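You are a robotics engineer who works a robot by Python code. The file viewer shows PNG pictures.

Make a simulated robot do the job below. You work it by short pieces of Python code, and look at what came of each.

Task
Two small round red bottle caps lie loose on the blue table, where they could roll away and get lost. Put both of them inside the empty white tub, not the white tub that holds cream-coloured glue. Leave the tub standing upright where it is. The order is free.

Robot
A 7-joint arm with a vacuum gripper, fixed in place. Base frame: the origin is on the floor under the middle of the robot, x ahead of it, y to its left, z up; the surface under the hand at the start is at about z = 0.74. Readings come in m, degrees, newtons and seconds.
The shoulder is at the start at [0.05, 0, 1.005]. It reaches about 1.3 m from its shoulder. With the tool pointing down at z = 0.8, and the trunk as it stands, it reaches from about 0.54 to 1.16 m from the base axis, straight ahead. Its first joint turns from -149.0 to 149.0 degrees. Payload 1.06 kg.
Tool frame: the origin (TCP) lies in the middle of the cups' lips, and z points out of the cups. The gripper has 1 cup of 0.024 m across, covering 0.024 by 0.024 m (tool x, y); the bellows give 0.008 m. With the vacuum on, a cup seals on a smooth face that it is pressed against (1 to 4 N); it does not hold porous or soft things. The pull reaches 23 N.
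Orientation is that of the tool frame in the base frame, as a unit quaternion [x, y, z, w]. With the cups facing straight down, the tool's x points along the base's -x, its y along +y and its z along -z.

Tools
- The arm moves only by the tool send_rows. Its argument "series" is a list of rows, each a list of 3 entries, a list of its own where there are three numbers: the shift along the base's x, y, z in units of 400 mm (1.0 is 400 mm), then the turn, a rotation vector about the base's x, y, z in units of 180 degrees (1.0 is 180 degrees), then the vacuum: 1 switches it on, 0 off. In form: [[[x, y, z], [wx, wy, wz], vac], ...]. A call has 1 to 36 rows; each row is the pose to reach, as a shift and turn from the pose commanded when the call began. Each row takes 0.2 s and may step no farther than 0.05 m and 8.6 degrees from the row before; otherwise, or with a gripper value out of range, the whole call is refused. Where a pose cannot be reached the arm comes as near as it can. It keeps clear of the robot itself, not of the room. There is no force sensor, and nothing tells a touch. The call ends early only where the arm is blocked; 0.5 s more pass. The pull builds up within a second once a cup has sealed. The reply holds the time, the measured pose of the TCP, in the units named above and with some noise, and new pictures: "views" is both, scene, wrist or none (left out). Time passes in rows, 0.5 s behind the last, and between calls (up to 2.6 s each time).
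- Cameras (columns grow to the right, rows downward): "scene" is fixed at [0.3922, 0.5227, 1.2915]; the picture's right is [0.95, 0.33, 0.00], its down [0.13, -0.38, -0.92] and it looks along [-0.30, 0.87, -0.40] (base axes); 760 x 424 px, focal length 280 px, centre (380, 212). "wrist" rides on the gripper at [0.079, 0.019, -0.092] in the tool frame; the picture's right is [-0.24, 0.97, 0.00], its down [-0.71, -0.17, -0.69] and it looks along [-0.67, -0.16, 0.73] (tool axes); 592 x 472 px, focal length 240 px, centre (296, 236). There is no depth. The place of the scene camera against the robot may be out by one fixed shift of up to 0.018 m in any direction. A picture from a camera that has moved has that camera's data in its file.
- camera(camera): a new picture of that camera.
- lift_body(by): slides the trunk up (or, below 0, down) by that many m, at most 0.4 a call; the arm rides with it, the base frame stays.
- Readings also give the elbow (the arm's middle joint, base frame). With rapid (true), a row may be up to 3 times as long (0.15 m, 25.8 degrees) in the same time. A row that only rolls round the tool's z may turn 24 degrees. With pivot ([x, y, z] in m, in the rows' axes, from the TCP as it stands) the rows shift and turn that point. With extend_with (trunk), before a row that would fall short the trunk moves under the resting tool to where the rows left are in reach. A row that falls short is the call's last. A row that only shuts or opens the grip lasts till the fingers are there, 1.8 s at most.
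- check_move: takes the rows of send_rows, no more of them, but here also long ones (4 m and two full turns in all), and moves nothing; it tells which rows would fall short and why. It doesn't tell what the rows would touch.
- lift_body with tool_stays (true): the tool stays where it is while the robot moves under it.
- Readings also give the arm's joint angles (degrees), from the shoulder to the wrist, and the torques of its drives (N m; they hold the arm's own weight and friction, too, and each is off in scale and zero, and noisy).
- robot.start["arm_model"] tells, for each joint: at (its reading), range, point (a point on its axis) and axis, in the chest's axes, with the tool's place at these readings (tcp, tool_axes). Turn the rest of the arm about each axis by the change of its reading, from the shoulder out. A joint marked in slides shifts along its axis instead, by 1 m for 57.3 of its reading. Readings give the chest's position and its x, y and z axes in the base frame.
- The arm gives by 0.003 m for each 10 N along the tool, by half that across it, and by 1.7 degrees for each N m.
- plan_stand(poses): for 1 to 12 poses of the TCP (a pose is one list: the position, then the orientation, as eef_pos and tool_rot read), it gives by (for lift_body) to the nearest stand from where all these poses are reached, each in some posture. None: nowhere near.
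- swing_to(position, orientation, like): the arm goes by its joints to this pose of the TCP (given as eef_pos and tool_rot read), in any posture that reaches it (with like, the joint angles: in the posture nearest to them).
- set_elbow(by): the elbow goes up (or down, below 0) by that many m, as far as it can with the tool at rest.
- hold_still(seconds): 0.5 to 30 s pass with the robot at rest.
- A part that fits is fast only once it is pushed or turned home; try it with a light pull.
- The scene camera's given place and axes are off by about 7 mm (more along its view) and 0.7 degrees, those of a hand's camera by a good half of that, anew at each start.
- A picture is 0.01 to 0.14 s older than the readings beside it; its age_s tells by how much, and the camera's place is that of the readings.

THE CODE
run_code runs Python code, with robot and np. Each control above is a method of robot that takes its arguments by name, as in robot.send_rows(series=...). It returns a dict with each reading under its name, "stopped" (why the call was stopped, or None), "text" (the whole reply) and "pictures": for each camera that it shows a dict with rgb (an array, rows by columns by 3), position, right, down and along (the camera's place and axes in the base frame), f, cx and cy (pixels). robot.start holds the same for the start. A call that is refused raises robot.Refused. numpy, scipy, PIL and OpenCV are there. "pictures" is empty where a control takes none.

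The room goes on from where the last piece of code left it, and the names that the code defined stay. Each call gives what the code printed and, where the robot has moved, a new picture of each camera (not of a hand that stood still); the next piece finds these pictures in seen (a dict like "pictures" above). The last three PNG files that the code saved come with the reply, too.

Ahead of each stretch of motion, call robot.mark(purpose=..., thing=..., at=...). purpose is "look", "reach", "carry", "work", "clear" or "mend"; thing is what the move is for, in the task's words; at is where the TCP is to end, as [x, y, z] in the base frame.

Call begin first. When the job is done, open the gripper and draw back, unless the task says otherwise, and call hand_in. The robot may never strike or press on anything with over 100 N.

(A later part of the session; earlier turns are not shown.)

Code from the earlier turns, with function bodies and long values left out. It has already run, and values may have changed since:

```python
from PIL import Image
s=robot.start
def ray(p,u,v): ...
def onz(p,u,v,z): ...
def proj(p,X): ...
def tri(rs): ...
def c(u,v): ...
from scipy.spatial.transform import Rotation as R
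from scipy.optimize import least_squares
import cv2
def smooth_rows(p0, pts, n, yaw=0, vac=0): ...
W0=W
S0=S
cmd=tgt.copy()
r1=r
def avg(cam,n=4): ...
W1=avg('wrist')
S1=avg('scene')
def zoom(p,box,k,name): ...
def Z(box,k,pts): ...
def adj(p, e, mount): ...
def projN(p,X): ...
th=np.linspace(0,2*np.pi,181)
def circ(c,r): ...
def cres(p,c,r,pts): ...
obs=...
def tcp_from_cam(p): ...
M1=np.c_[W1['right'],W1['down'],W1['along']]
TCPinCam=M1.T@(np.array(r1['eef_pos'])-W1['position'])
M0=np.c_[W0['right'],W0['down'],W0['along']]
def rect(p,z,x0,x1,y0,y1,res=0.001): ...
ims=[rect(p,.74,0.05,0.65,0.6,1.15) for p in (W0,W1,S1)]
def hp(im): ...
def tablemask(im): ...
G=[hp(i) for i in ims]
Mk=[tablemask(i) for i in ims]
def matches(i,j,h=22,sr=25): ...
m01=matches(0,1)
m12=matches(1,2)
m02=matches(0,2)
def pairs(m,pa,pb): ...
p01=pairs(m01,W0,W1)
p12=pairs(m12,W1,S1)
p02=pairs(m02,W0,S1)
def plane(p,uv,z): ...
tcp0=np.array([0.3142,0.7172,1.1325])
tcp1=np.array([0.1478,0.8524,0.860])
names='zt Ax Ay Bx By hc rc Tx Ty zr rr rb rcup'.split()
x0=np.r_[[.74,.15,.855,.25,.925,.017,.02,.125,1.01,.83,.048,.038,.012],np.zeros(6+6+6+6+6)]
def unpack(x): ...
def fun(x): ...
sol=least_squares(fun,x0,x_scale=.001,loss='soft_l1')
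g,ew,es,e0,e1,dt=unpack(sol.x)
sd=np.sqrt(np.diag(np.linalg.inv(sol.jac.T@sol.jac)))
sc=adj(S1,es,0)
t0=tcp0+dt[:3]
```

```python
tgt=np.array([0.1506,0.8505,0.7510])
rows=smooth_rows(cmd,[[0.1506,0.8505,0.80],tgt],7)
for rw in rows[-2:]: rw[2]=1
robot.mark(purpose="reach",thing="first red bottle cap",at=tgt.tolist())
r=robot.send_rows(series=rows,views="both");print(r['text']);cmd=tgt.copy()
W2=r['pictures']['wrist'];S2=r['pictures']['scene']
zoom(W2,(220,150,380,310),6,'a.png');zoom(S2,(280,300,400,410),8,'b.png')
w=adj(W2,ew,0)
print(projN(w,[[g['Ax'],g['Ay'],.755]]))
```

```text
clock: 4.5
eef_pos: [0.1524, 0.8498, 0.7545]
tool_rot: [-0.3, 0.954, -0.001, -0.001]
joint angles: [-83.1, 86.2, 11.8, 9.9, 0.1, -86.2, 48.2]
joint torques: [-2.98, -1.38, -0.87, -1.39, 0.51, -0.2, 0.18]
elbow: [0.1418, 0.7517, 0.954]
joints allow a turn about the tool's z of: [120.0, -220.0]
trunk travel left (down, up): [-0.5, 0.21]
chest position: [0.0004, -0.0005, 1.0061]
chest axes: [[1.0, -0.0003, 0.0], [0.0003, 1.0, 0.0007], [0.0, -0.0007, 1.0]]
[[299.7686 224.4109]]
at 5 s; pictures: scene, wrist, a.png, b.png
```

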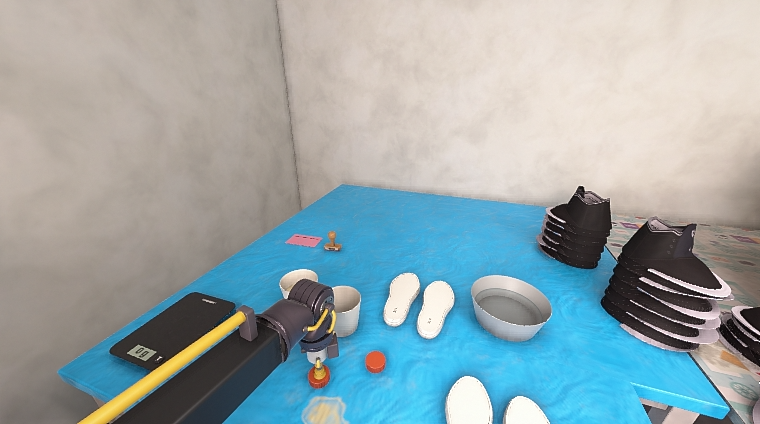

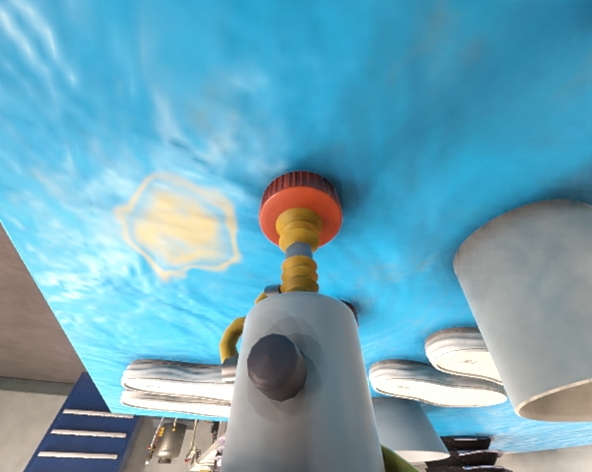

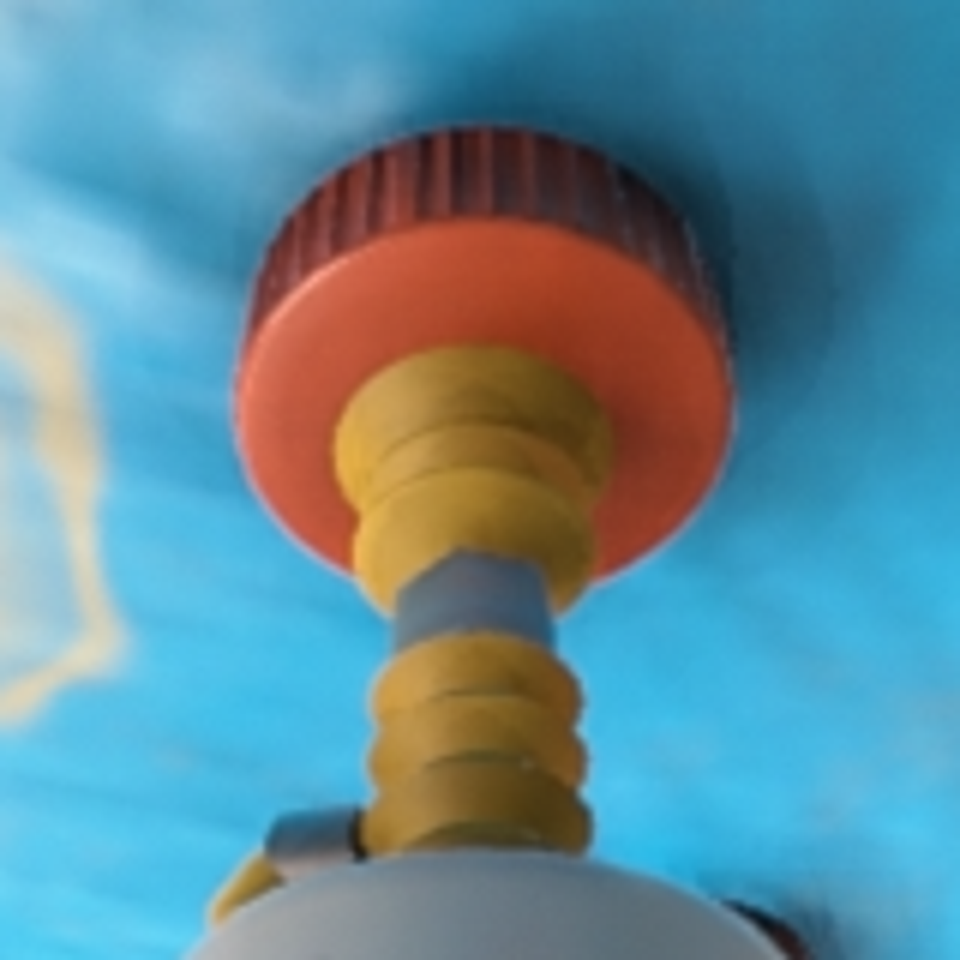

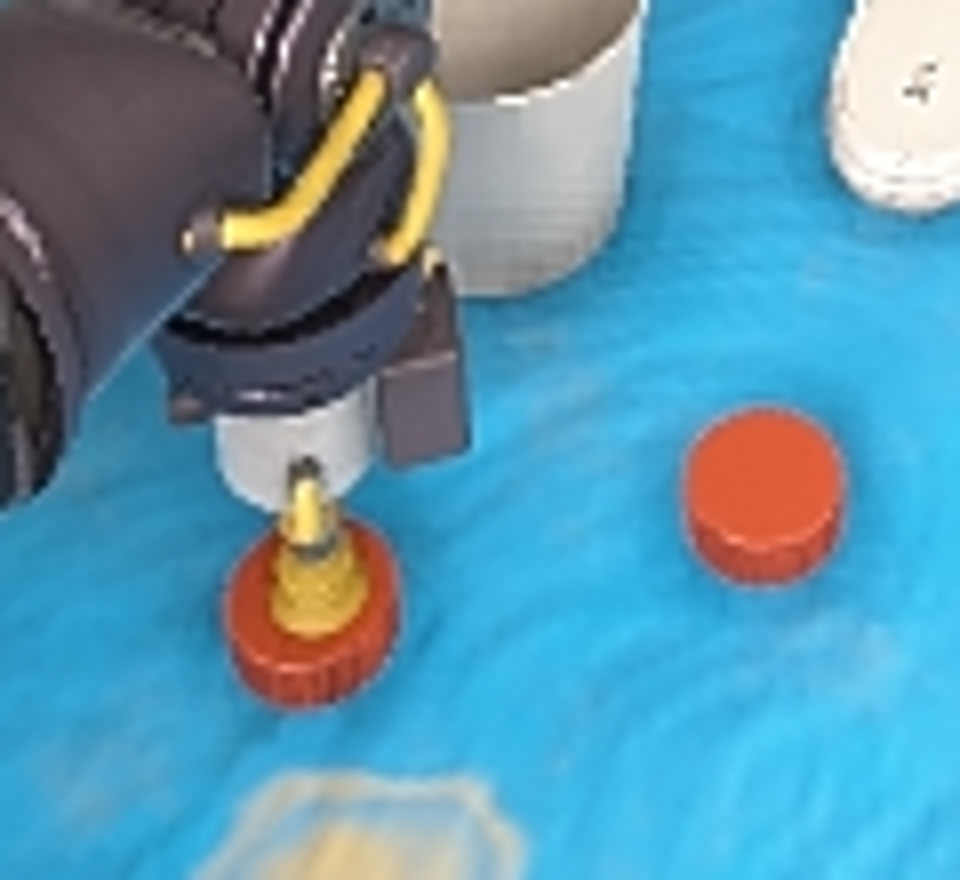

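```python
tgt=np.array([0.1250,0.9958,0.868])
rows=smooth_rows(cmd,[[0.1506,0.8505,0.89],[0.14,0.90,0.90],tgt],11,vac=1)
for rw in rows: 
    x=cmd+np.array(rw[0])*.4; print(x,np.hypot(x[0]-g['Tx'],x[1]-g['Ty'])-.05-.022)
robot.mark(purpose="carry",thing="first red bottle cap into the empty white tub",at=[0.125,0.9958,0.760])
r=robot.send_rows(series=rows,views="both");print(r['text']);cmd=tgt.copy();r3=r
W3=avg('wrist',3);S3=avg('scene',3)
def draw(p,box,k,name,circles):
    im=np.array(Image.fromarray(p['rgb']).crop(box).resize(((box[2]-box[0])*k,(box[3]-box[1])*k),Image.BICUBIC))
    for cc,rr in circles:
        for u in (projN(p,circ(cc,rr))[::3]-box[:2])*k: cv2.circle(im,(int(u[0]),int(u[1])),2,(0,160,0),-1)
    Image.fromarray(im).save(name)
tubc=[((g['Tx'],g['Ty'],g['zr']),g['rr']),((g['Tx'],g['Ty'],g['zt']),g['rb'])]
draw(adj(W3,ew,0),(190,70,410,290),5,'a.png',tubc);draw(adj(S3,es,0),(290,220,400,350),8,'b.png',tubc)
```

```text
[0.1506 0.8505 0.7567] 0.07844114409075587
[0.1505 0.8509 0.7725] 0.07802525420426917
[0.1501 0.8527 0.796 ] 0.07625609200700526
[0.1491 0.8576 0.8246] 0.0712584948348236
[0.1468 0.8694 0.8547] 0.05926503352604396
[0.1423 0.8933 0.877 ] 0.03495776887614655
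[0.1368 0.9244 0.8831] 0.0034469840068916055
[0.1319 0.9529 0.8799] -0.02528231742338708
[0.1282 0.9755 0.8743] -0.04779659807746293
[0.1258 0.9904 0.8698] -0.06175087240192632
[0.125  0.9958 0.868 ] -0.06543101276250379
clock: 7.1
eef_pos: [0.1257, 0.9953, 0.8677]
tool_rot: [-0.3, 0.954, -0.002, -0.002]
joint angles: [-85.6, 93.2, 15.8, 14.1, 0.0, -93.4, 50.7]
joint torques: [-0.35, 5.5, 0.99, -0.39, 0.18, 0.13, 0.11]
elbow: [0.1193, 0.8979, 1.0568]
joints allow a turn about the tool's z of: [120.0, -220.0]
trunk travel left (down, up): [-0.5, 0.21]
chest position: [0.0017, 0.0014, 1.0051]
chest axes: [[1.0, 0.0, 0.0], [0.0, 1.0, -0.0002], [0.0, 0.0002, 1.0]]
wrist [[0.0492 0.9675 0.9603]
 [0.0492 0.9675 0.9603]
 [0.0492 0.9675 0.9603]]
scene [[0.3922 0.5227 1.2915]
 [0.3922 0.5227 1.2915]
 [0.3922 0.5227 1.2915]]
at 7 s; pictures: scene, wrist, a.png, b.png
```

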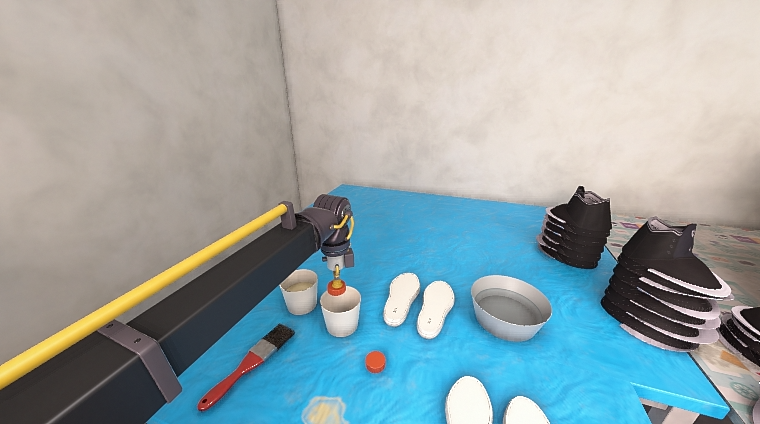

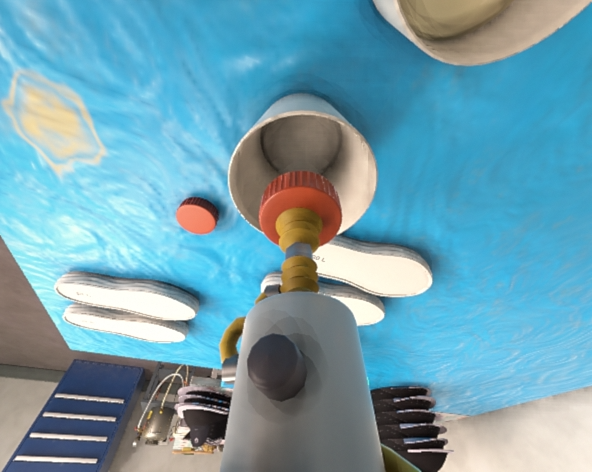

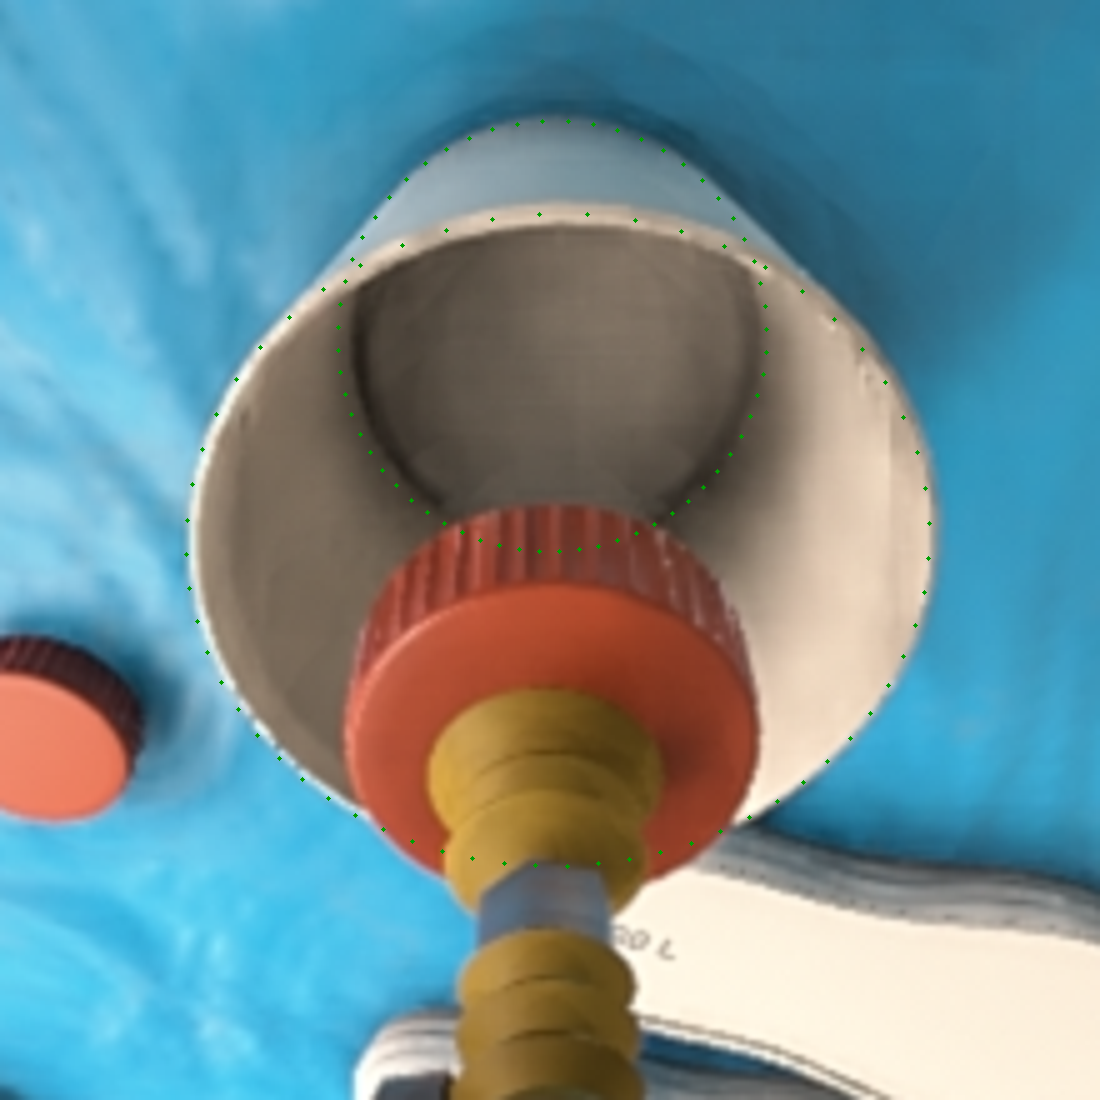

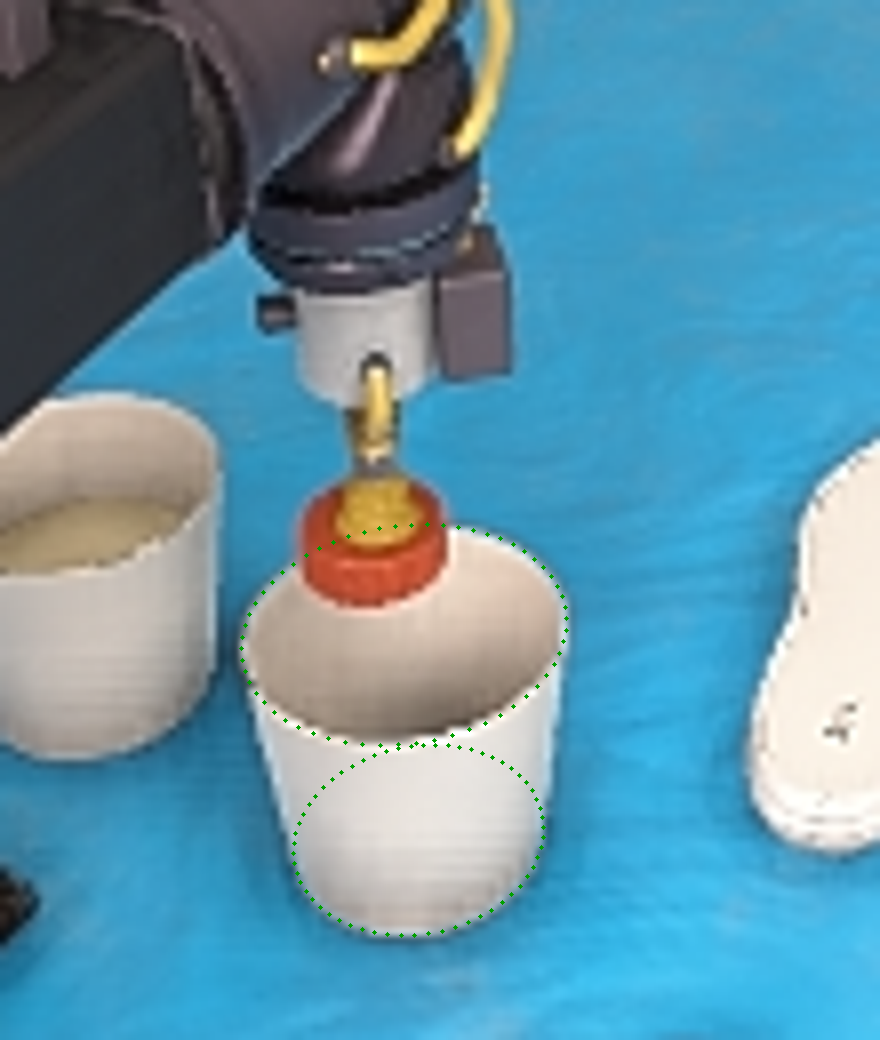

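```python
tgt=np.array([0.1246,0.9960,0.7600])
rows=smooth_rows(cmd,[tgt],8,vac=1)
robot.mark(purpose="carry",thing="first red bottle cap into the empty white tub",at=tgt.tolist())
r=robot.send_rows(series=rows,views="both");print(r['text']);cmd=tgt.copy();r4=r
W4=avg('wrist',2);S4=avg('scene',2)
draw(adj(S4,es,0),(290,220,400,350),8,'b.png',tubc)
```

```text
clock: 9.0
eef_pos: [0.1255, 0.9962, 0.7602]
tool_rot: [-0.3, 0.954, -0.002, -0.002]
joint angles: [-85.7, 87.0, 15.7, 14.1, 0.0, -87.2, 50.7]
joint torques: [-0.49, 5.04, 0.28, -0.38, 0.17, 0.06, 0.16]
elbow: [0.1157, 0.8942, 0.9563]
joints allow a turn about the tool's z of: [120.0, -220.0]
trunk travel left (down, up): [-0.5, 0.21]
chest position: [0.0017, 0.0013, 1.0051]
chest axes: [[1.0, 0.0, 0.0], [0.0, 1.0, -0.0001], [0.0, 0.0001, 1.0]]
wrist [[0.0487 0.9674 0.8513]
 [0.0487 0.9674 0.8513]]
scene [[0.3922 0.5227 1.2915]
 [0.3922 0.5227 1.2915]]
at 9 s; pictures: scene, wrist, b.png
```

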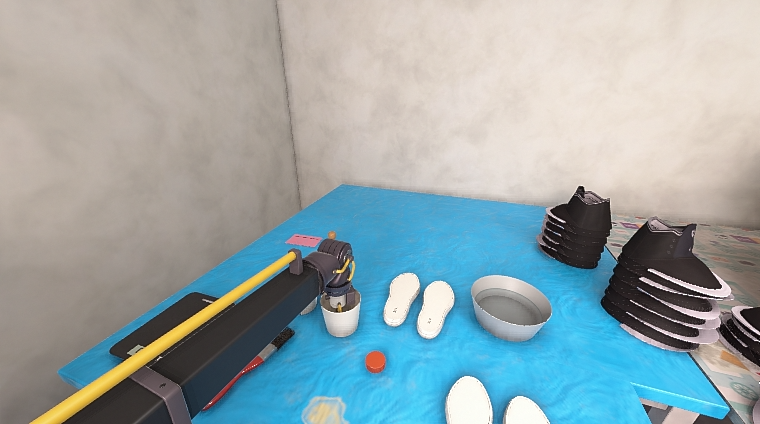

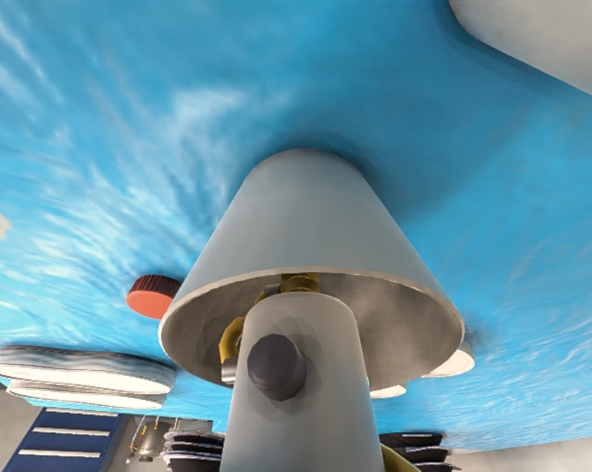

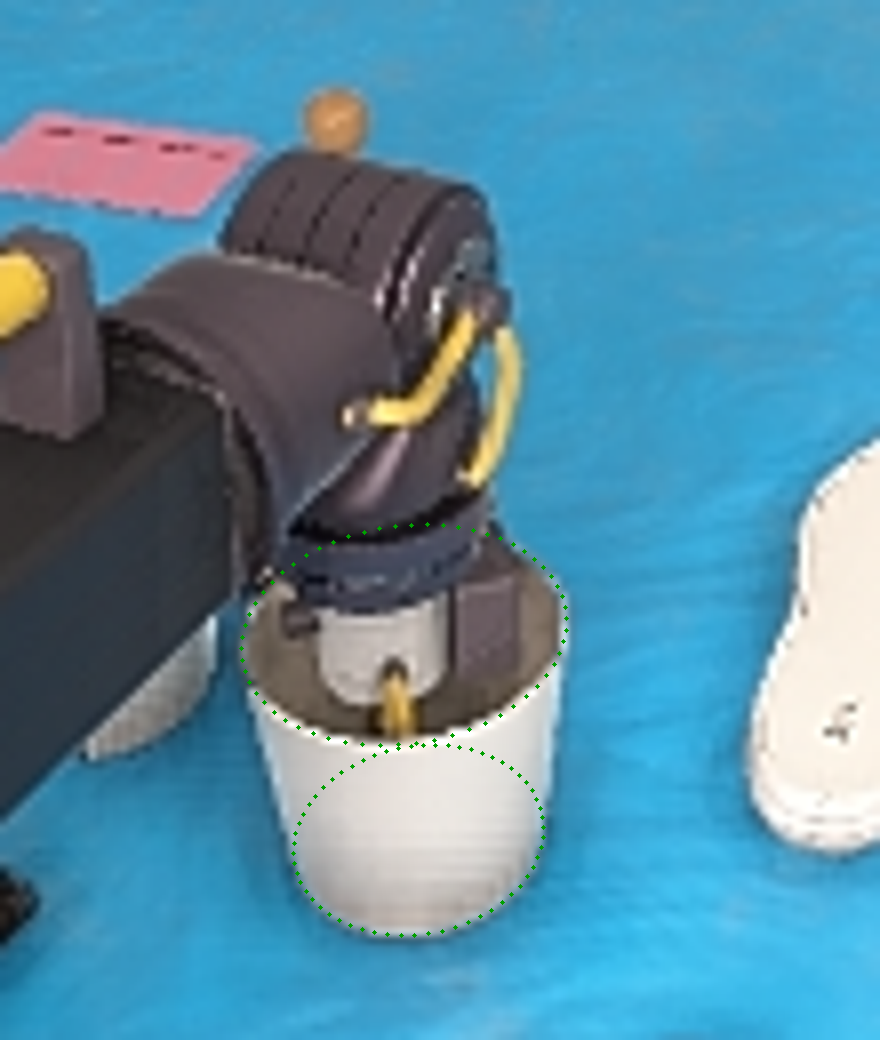

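```python
tgt=np.array([0.1246,0.9960,0.860])
rows=[[[0,0,0],[0,0,0],0]]*3+smooth_rows(cmd,[tgt],6,vac=0)
robot.mark(purpose="clear",thing="first red bottle cap",at=tgt.tolist())
r=robot.send_rows(series=rows,views="both");print(r['text']);cmd=tgt.copy();r5=r
W5=avg('wrist',3);S5=avg('scene',2)
capB=[((g['Bx'],g['By'],.755),g['rc'])]
draw(adj(W5,ew,0),(160,70,410,290),5,'a.png',tubc+capB)
```

```text
clock: 11.5
eef_pos: [0.1242, 0.9952, 0.8599]
tool_rot: [-0.3, 0.954, -0.002, -0.002]
joint angles: [-85.7, 92.7, 15.7, 14.1, 0.0, -92.9, 50.8]
joint torques: [-0.13, 21.87, 2.04, 1.09, 0.15, -0.02, 0.15]
elbow: [0.1138, 0.8955, 1.0484]
joints allow a turn about the tool's z of: [120.0, -220.0]
trunk travel left (down, up): [-0.5, 0.21]
chest position: [0.0017, 0.0015, 1.0051]
chest axes: [[1.0, 0.0, 0.0], [0.0, 1.0, -0.0003], [0.0, 0.0003, 1.0]]
wrist [[0.0471 0.9675 0.9506]
 [0.0471 0.9675 0.9506]
 [0.0471 0.9675 0.9506]]
scene [[0.3922 0.5227 1.2915]
 [0.3922 0.5227 1.2915]]
at 11 s; pictures: scene, wrist, a.png
```

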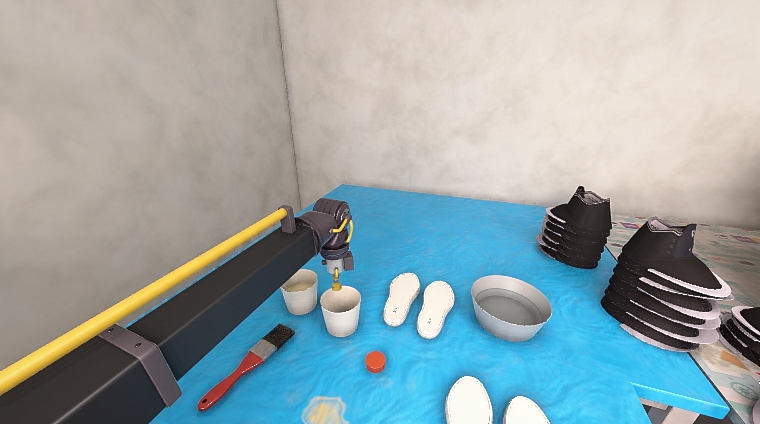

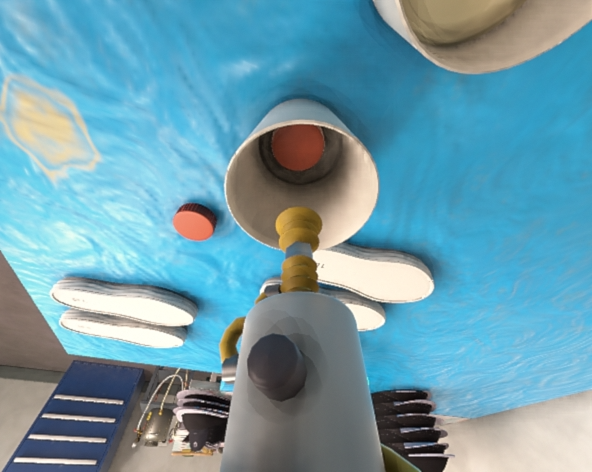

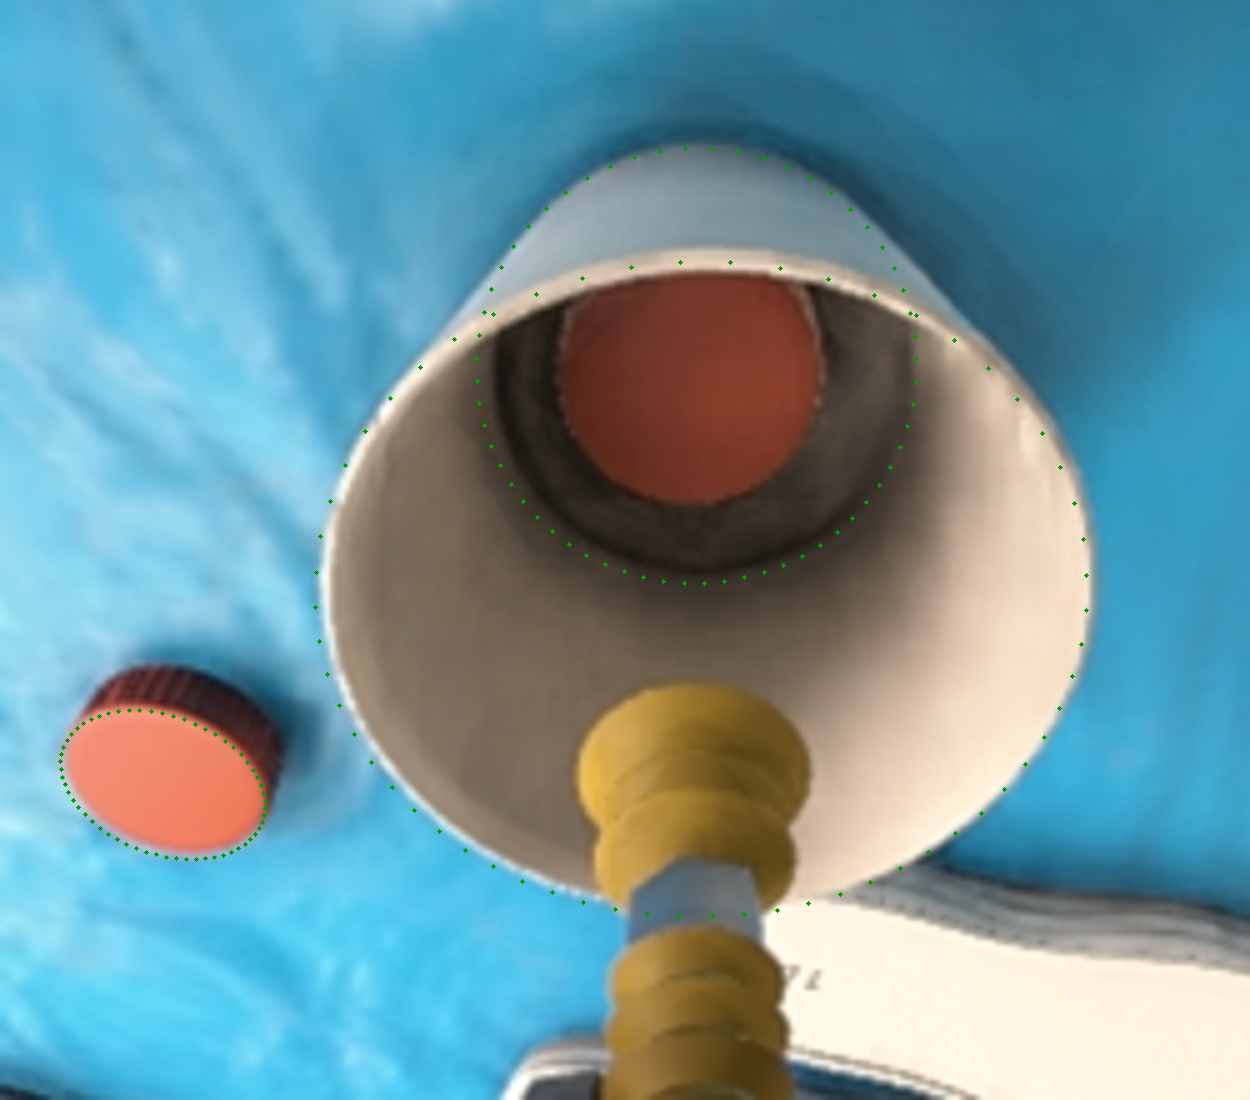

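```python
tgt=np.array([0.2494,0.9196,0.7528])
rows=smooth_rows(cmd,[[0.235,0.9285,0.875],[0.2494,0.9196,0.85],[0.2494,0.9196,0.80],tgt],11,vac=0)
for rw in rows[-2:]: rw[2]=1
for rw in rows: 
    x=cmd+np.array(rw[0])*.4; print(x,np.hypot(x[0]-g['Tx'],x[1]-g['Ty'])-.05-.012)
robot.mark(purpose="reach",thing="second red bottle cap",at=tgt.tolist())
r=robot.send_rows(series=rows,views="both");print(r['text']);cmd=tgt.copy();r6=r
W6=r['pictures']['wrist'];S6=r['pictures']['scene']
zoom(W6,(220,150,380,310),6,'a.png');zoom(S6,(300,280,420,390),8,'b.png')
```

```text
[0.1291 0.9932 0.8606] -0.05551962334143547
[0.1415 0.9857 0.862 ] -0.0441735753749736
[0.16   0.9743 0.8635] -0.0230345906510972
[0.183  0.9603 0.8637] 0.0036891640016797865
[0.2083 0.9448 0.8598] 0.03332192262885127
[0.2319 0.9303 0.8464] 0.060906060069972
[0.2449 0.9224 0.821 ] 0.07612609423429692
[0.2486 0.9201 0.7945] 0.0804902611489148
[0.2493 0.9196 0.7727] 0.08134073871253722
[0.2494 0.9196 0.7581] 0.08142723442148736
[0.2494 0.9196 0.7528] 0.08142878526982844
clock: 13.8
eef_pos: [0.2496, 0.9192, 0.7558]
tool_rot: [-0.301, 0.954, 0.0, -0.001]
joint angles: [-77.7, 86.6, 14.0, 12.5, 0.1, -86.7, 42.8]
joint torques: [0.68, 0.11, -0.98, -1.24, 0.02, -0.26, 0.13]
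elbow: [0.2297, 0.8208, 0.9553]
joints allow a turn about the tool's z of: [130.0, -210.0]
trunk travel left (down, up): [-0.5, 0.21]
chest position: [0.0015, 0.0009, 1.0052]
chest axes: [[1.0, 0.0, 0.0002], [0.0, 1.0, 0.0004], [-0.0002, -0.0004, 1.0]]
at 14 s; pictures: scene, wrist, a.png, b.png
```

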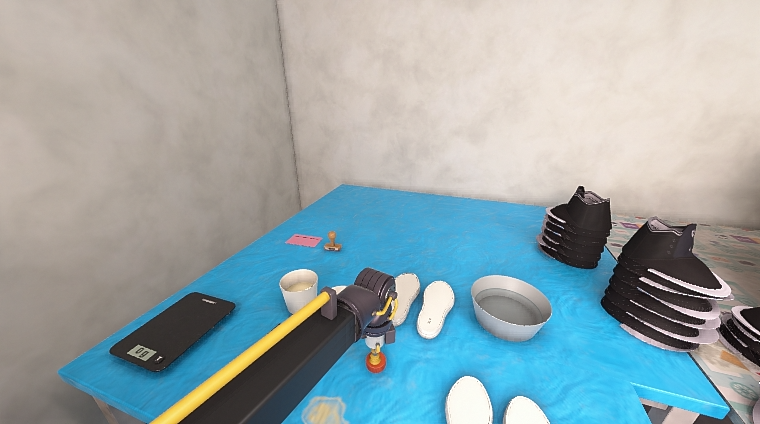

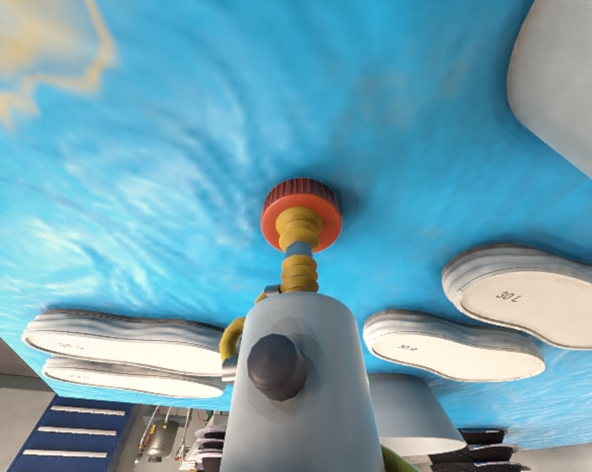

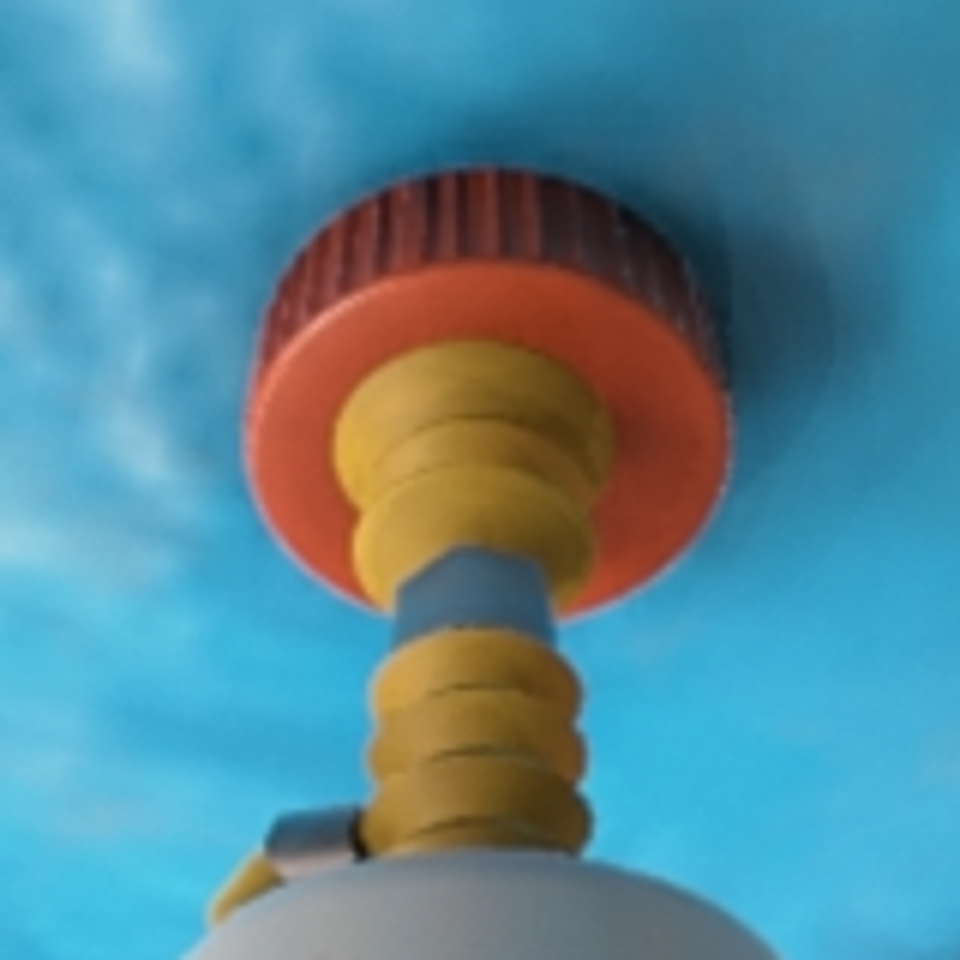

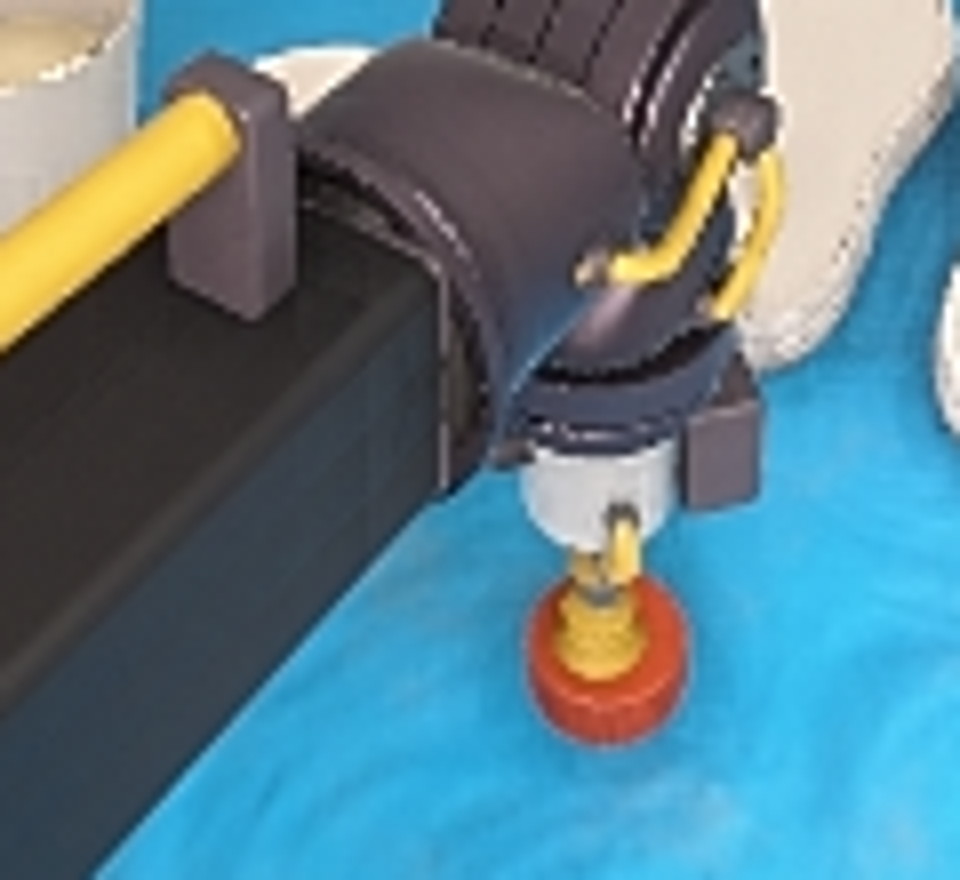

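```python
tgt=np.array([0.1220,0.9942,0.866])
rows=smooth_rows(cmd,[[0.2494,0.9196,0.89],[0.21,0.943,0.90],tgt],11,vac=1)
for rw in rows: 
    x=cmd+np.array(rw[0])*.4; print(x,np.hypot(x[0]-g['Tx'],x[1]-g['Ty'])-.05-.022)
robot.mark(purpose="carry",thing="second red bottle cap into the empty white tub",at=[0.122,0.9942,0.775])
r=robot.send_rows(series=rows,views="both");print(r['text']);cmd=tgt.copy();r7=r
W7=avg('wrist',3);S7=avg('scene',2)
draw(adj(W7,ew,0),(190,70,410,290),5,'a.png',tubc)
w5=adj(W5,ew,0)
pts=Z((160,70),5,[(558,370),(823,360),(690,504),(600,468),(785,462),(572,310),(808,300)])
f=least_squares(lambda x:cres(w5,x,g['rc'],pts),[.124,.995,.758],x_scale=.001);print('cap 1 in tub',f.x,f.fun)
f=least_squares(lambda x:cres(w5,[x[0],x[1],.7575],g['rc'],pts),[.124,.995],x_scale=.001);print('cap 1 in tub',f.x,f.fun)
```

```text
[0.2494 0.9196 0.7585] 0.07140135922086685
[0.249  0.9198 0.7743] 0.07101307989115291
[0.2476 0.9207 0.7977] 0.06934336107954109
[0.2435 0.9231 0.8264] 0.06453545123760146
[0.2332 0.9292 0.8563] 0.05260801956423935
[0.2116 0.9418 0.8778] 0.027718000715517062
[0.1842 0.9579 0.8824] -0.003923966701795158
[0.1594 0.9724 0.8783] -0.0322512787481106
[0.1397 0.9839 0.8724] -0.05372136590081274
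[0.1267 0.9915 0.8678] -0.0630772064472813
[0.122  0.9942 0.866 ] -0.062049189134805796
clock: 16.5
eef_pos: [0.1233, 0.992, 0.867]
tool_rot: [-0.3, 0.954, -0.001, -0.002]
joint angles: [-85.8, 93.1, 15.6, 14.1, 0.1, -93.3, 50.9]
joint torques: [-0.36, 4.77, 1.39, -0.51, 0.16, 0.09, 0.15]
elbow: [0.1168, 0.8938, 1.0547]
joints allow a turn about the tool's z of: [120.0, -220.0]
trunk travel left (down, up): [-0.5, 0.21]
chest position: [0.0017, 0.0013, 1.0051]
chest axes: [[1.0, 0.0, 0.0], [0.0, 1.0, -0.0001], [0.0, 0.0001, 1.0]]
wrist [[0.0457 0.9653 0.9576]
 [0.0457 0.9653 0.9576]
 [0.0457 0.9653 0.9576]]
scene [[0.3922 0.5227 1.2915]
 [0.3922 0.5227 1.2915]]
cap 1 in tub [0.1198 0.9944 0.7625] [-0.1677 -0.3546  0.3253  0.096  -0.2749 -0.0506  0.43  ]
cap 1 in tub [0.1218 0.9951] [0.5232 0.3509 0.8233 0.6456 0.2768 0.7292 1.228 ]
at 17 s; pictures: scene, wrist, a.png
```

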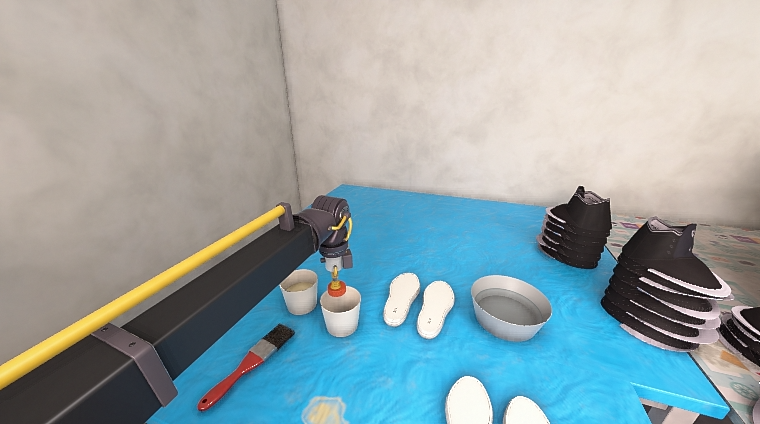

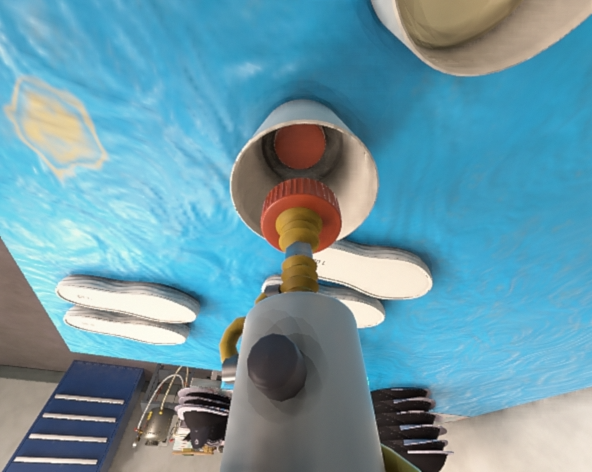

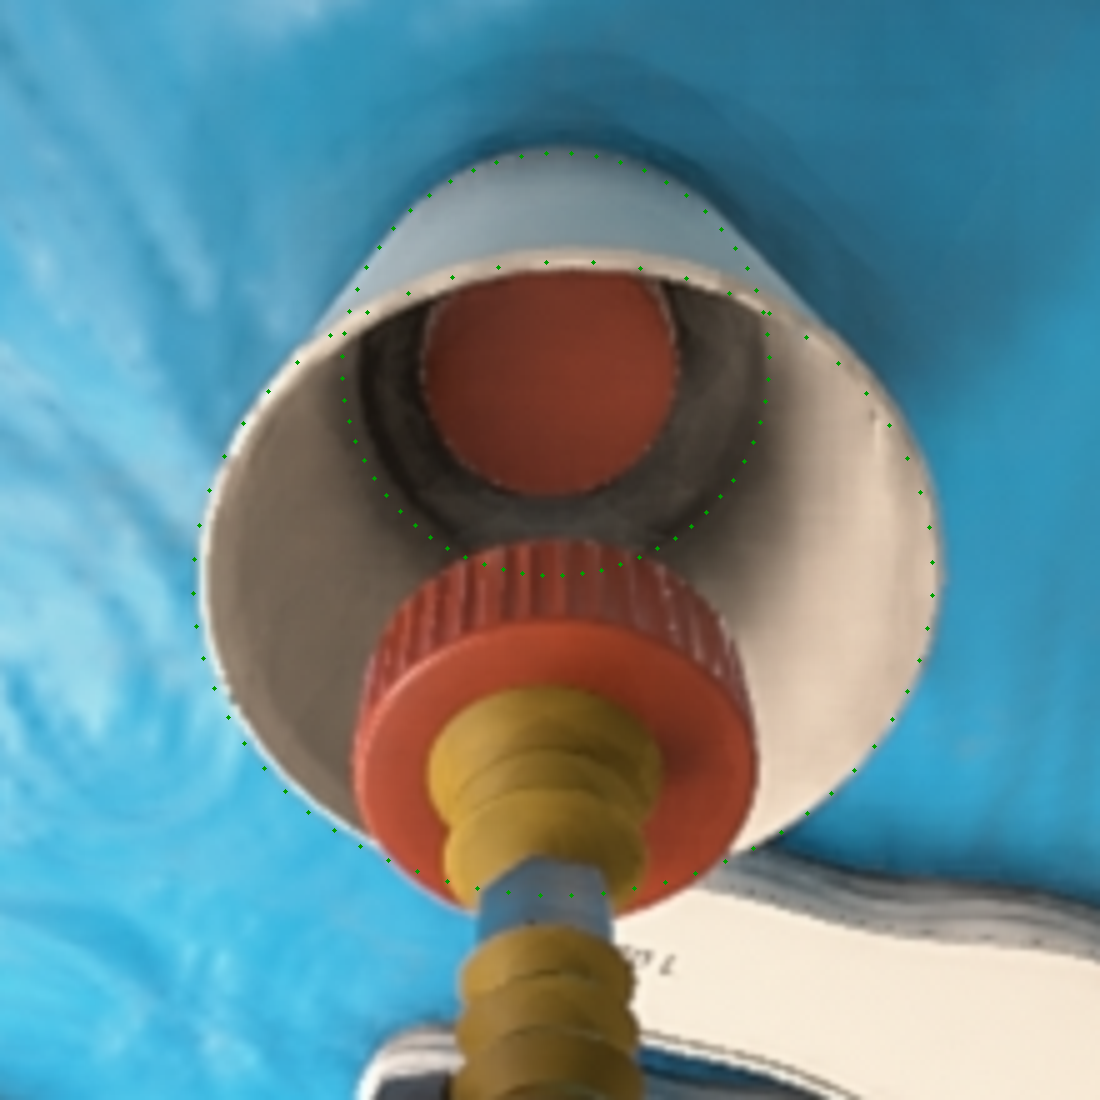

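```python
tgt=np.array([0.1212,0.9940,0.7755])
rows=smooth_rows(cmd,[tgt],7,vac=1)
robot.mark(purpose="carry",thing="second red bottle cap into the empty white tub",at=tgt.tolist())
r=robot.send_rows(series=rows,views="both");print(r['text']);cmd=tgt.copy();r8=r
draw(adj(r['pictures']['scene'],es,0),(290,220,400,350),8,'b.png',tubc)
```

```text
clock: 18.3
eef_pos: [0.1204, 0.9953, 0.7759]
tool_rot: [-0.3, 0.954, -0.002, -0.002]
joint angles: [-85.9, 87.9, 15.5, 14.1, 0.1, -88.1, 51.0]
joint torques: [0.11, 5.14, -0.05, -0.22, 0.17, 0.11, 0.13]
elbow: [0.1127, 0.8955, 0.9712]
joints allow a turn about the tool's z of: [120.0, -220.0]
trunk travel left (down, up): [-0.5, 0.21]
chest position: [0.0017, 0.0014, 1.0051]
chest axes: [[1.0, 0.0, 0.0], [0.0, 1.0, -0.0002], [0.0, 0.0002, 1.0]]
at 18 s; pictures: scene, wrist, b.png
```

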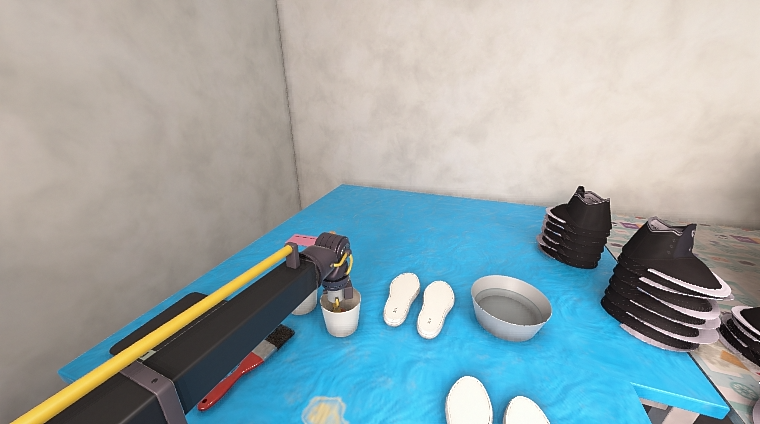

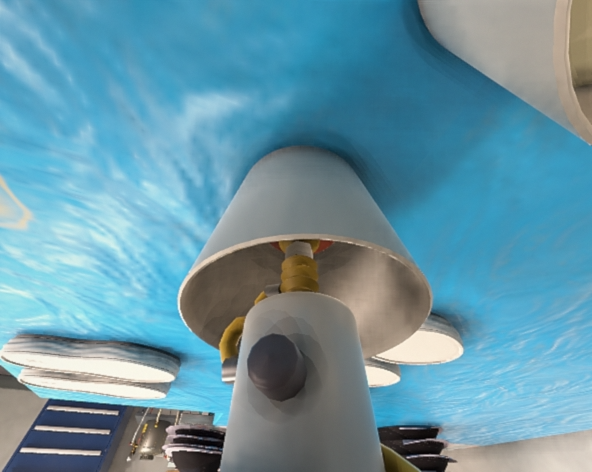

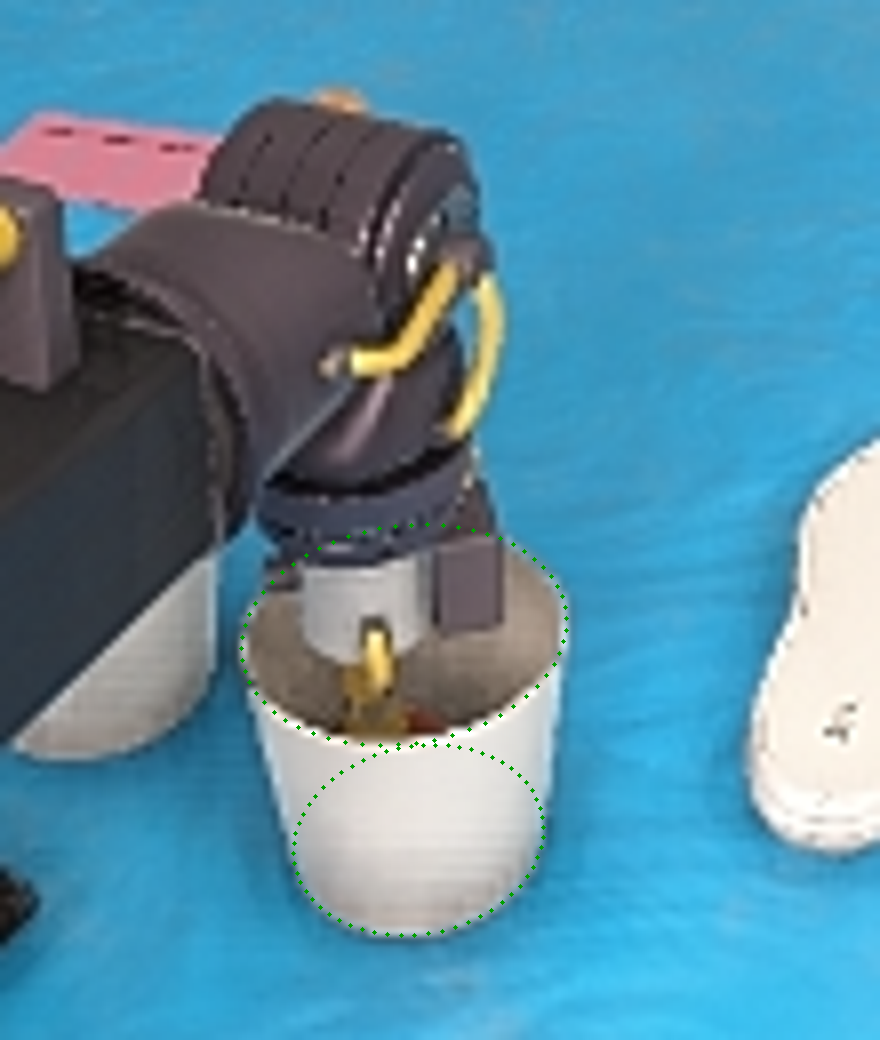

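```python
tgt=np.array([0.1212,0.9940,0.945])
rows=[[[0,0,0],[0,0,0],0]]*3+smooth_rows(cmd,[tgt],8,vac=0)
robot.mark(purpose="clear",thing="second red bottle cap",at=tgt.tolist())
r=robot.send_rows(series=rows,views="both");print(r['text']);cmd=tgt.copy();r9=r
W9=avg('wrist',3);S9=avg('scene',2)
draw(adj(W9,ew,0),(230,30,380,180),7,'a.png',tubc)
Image.fromarray(np.vstack([S0['rgb'][200:],S9['rgb'][200:]])).resize((1520,896),Image.BICUBIC).save('b.png')
```

```text
clock: 21.2
eef_pos: [0.1196, 0.9951, 0.9461]
tool_rot: [-0.3, 0.954, -0.002, -0.002]
joint angles: [-86.0, 97.7, 15.7, 14.4, 0.1, -97.9, 51.0]
joint torques: [-0.48, 21.91, 4.64, 3.34, 0.14, -0.02, 0.2]
elbow: [0.1129, 0.894, 1.1274]
joints allow a turn about the tool's z of: [120.0, -220.0]
trunk travel left (down, up): [-0.5, 0.21]
chest position: [0.0017, 0.0015, 1.0051]
chest axes: [[1.0, 0.0, 0.0], [0.0, 1.0, -0.0003], [0.0, 0.0003, 1.0]]
wrist [[0.0425 0.9659 1.0376]
 [0.0425 0.9659 1.0376]
 [0.0425 0.9659 1.0376]]
scene [[0.3922 0.5227 1.2915]
 [0.3922 0.5227 1.2915]]
at 21 s; pictures: scene, wrist, a.png, b.png
```

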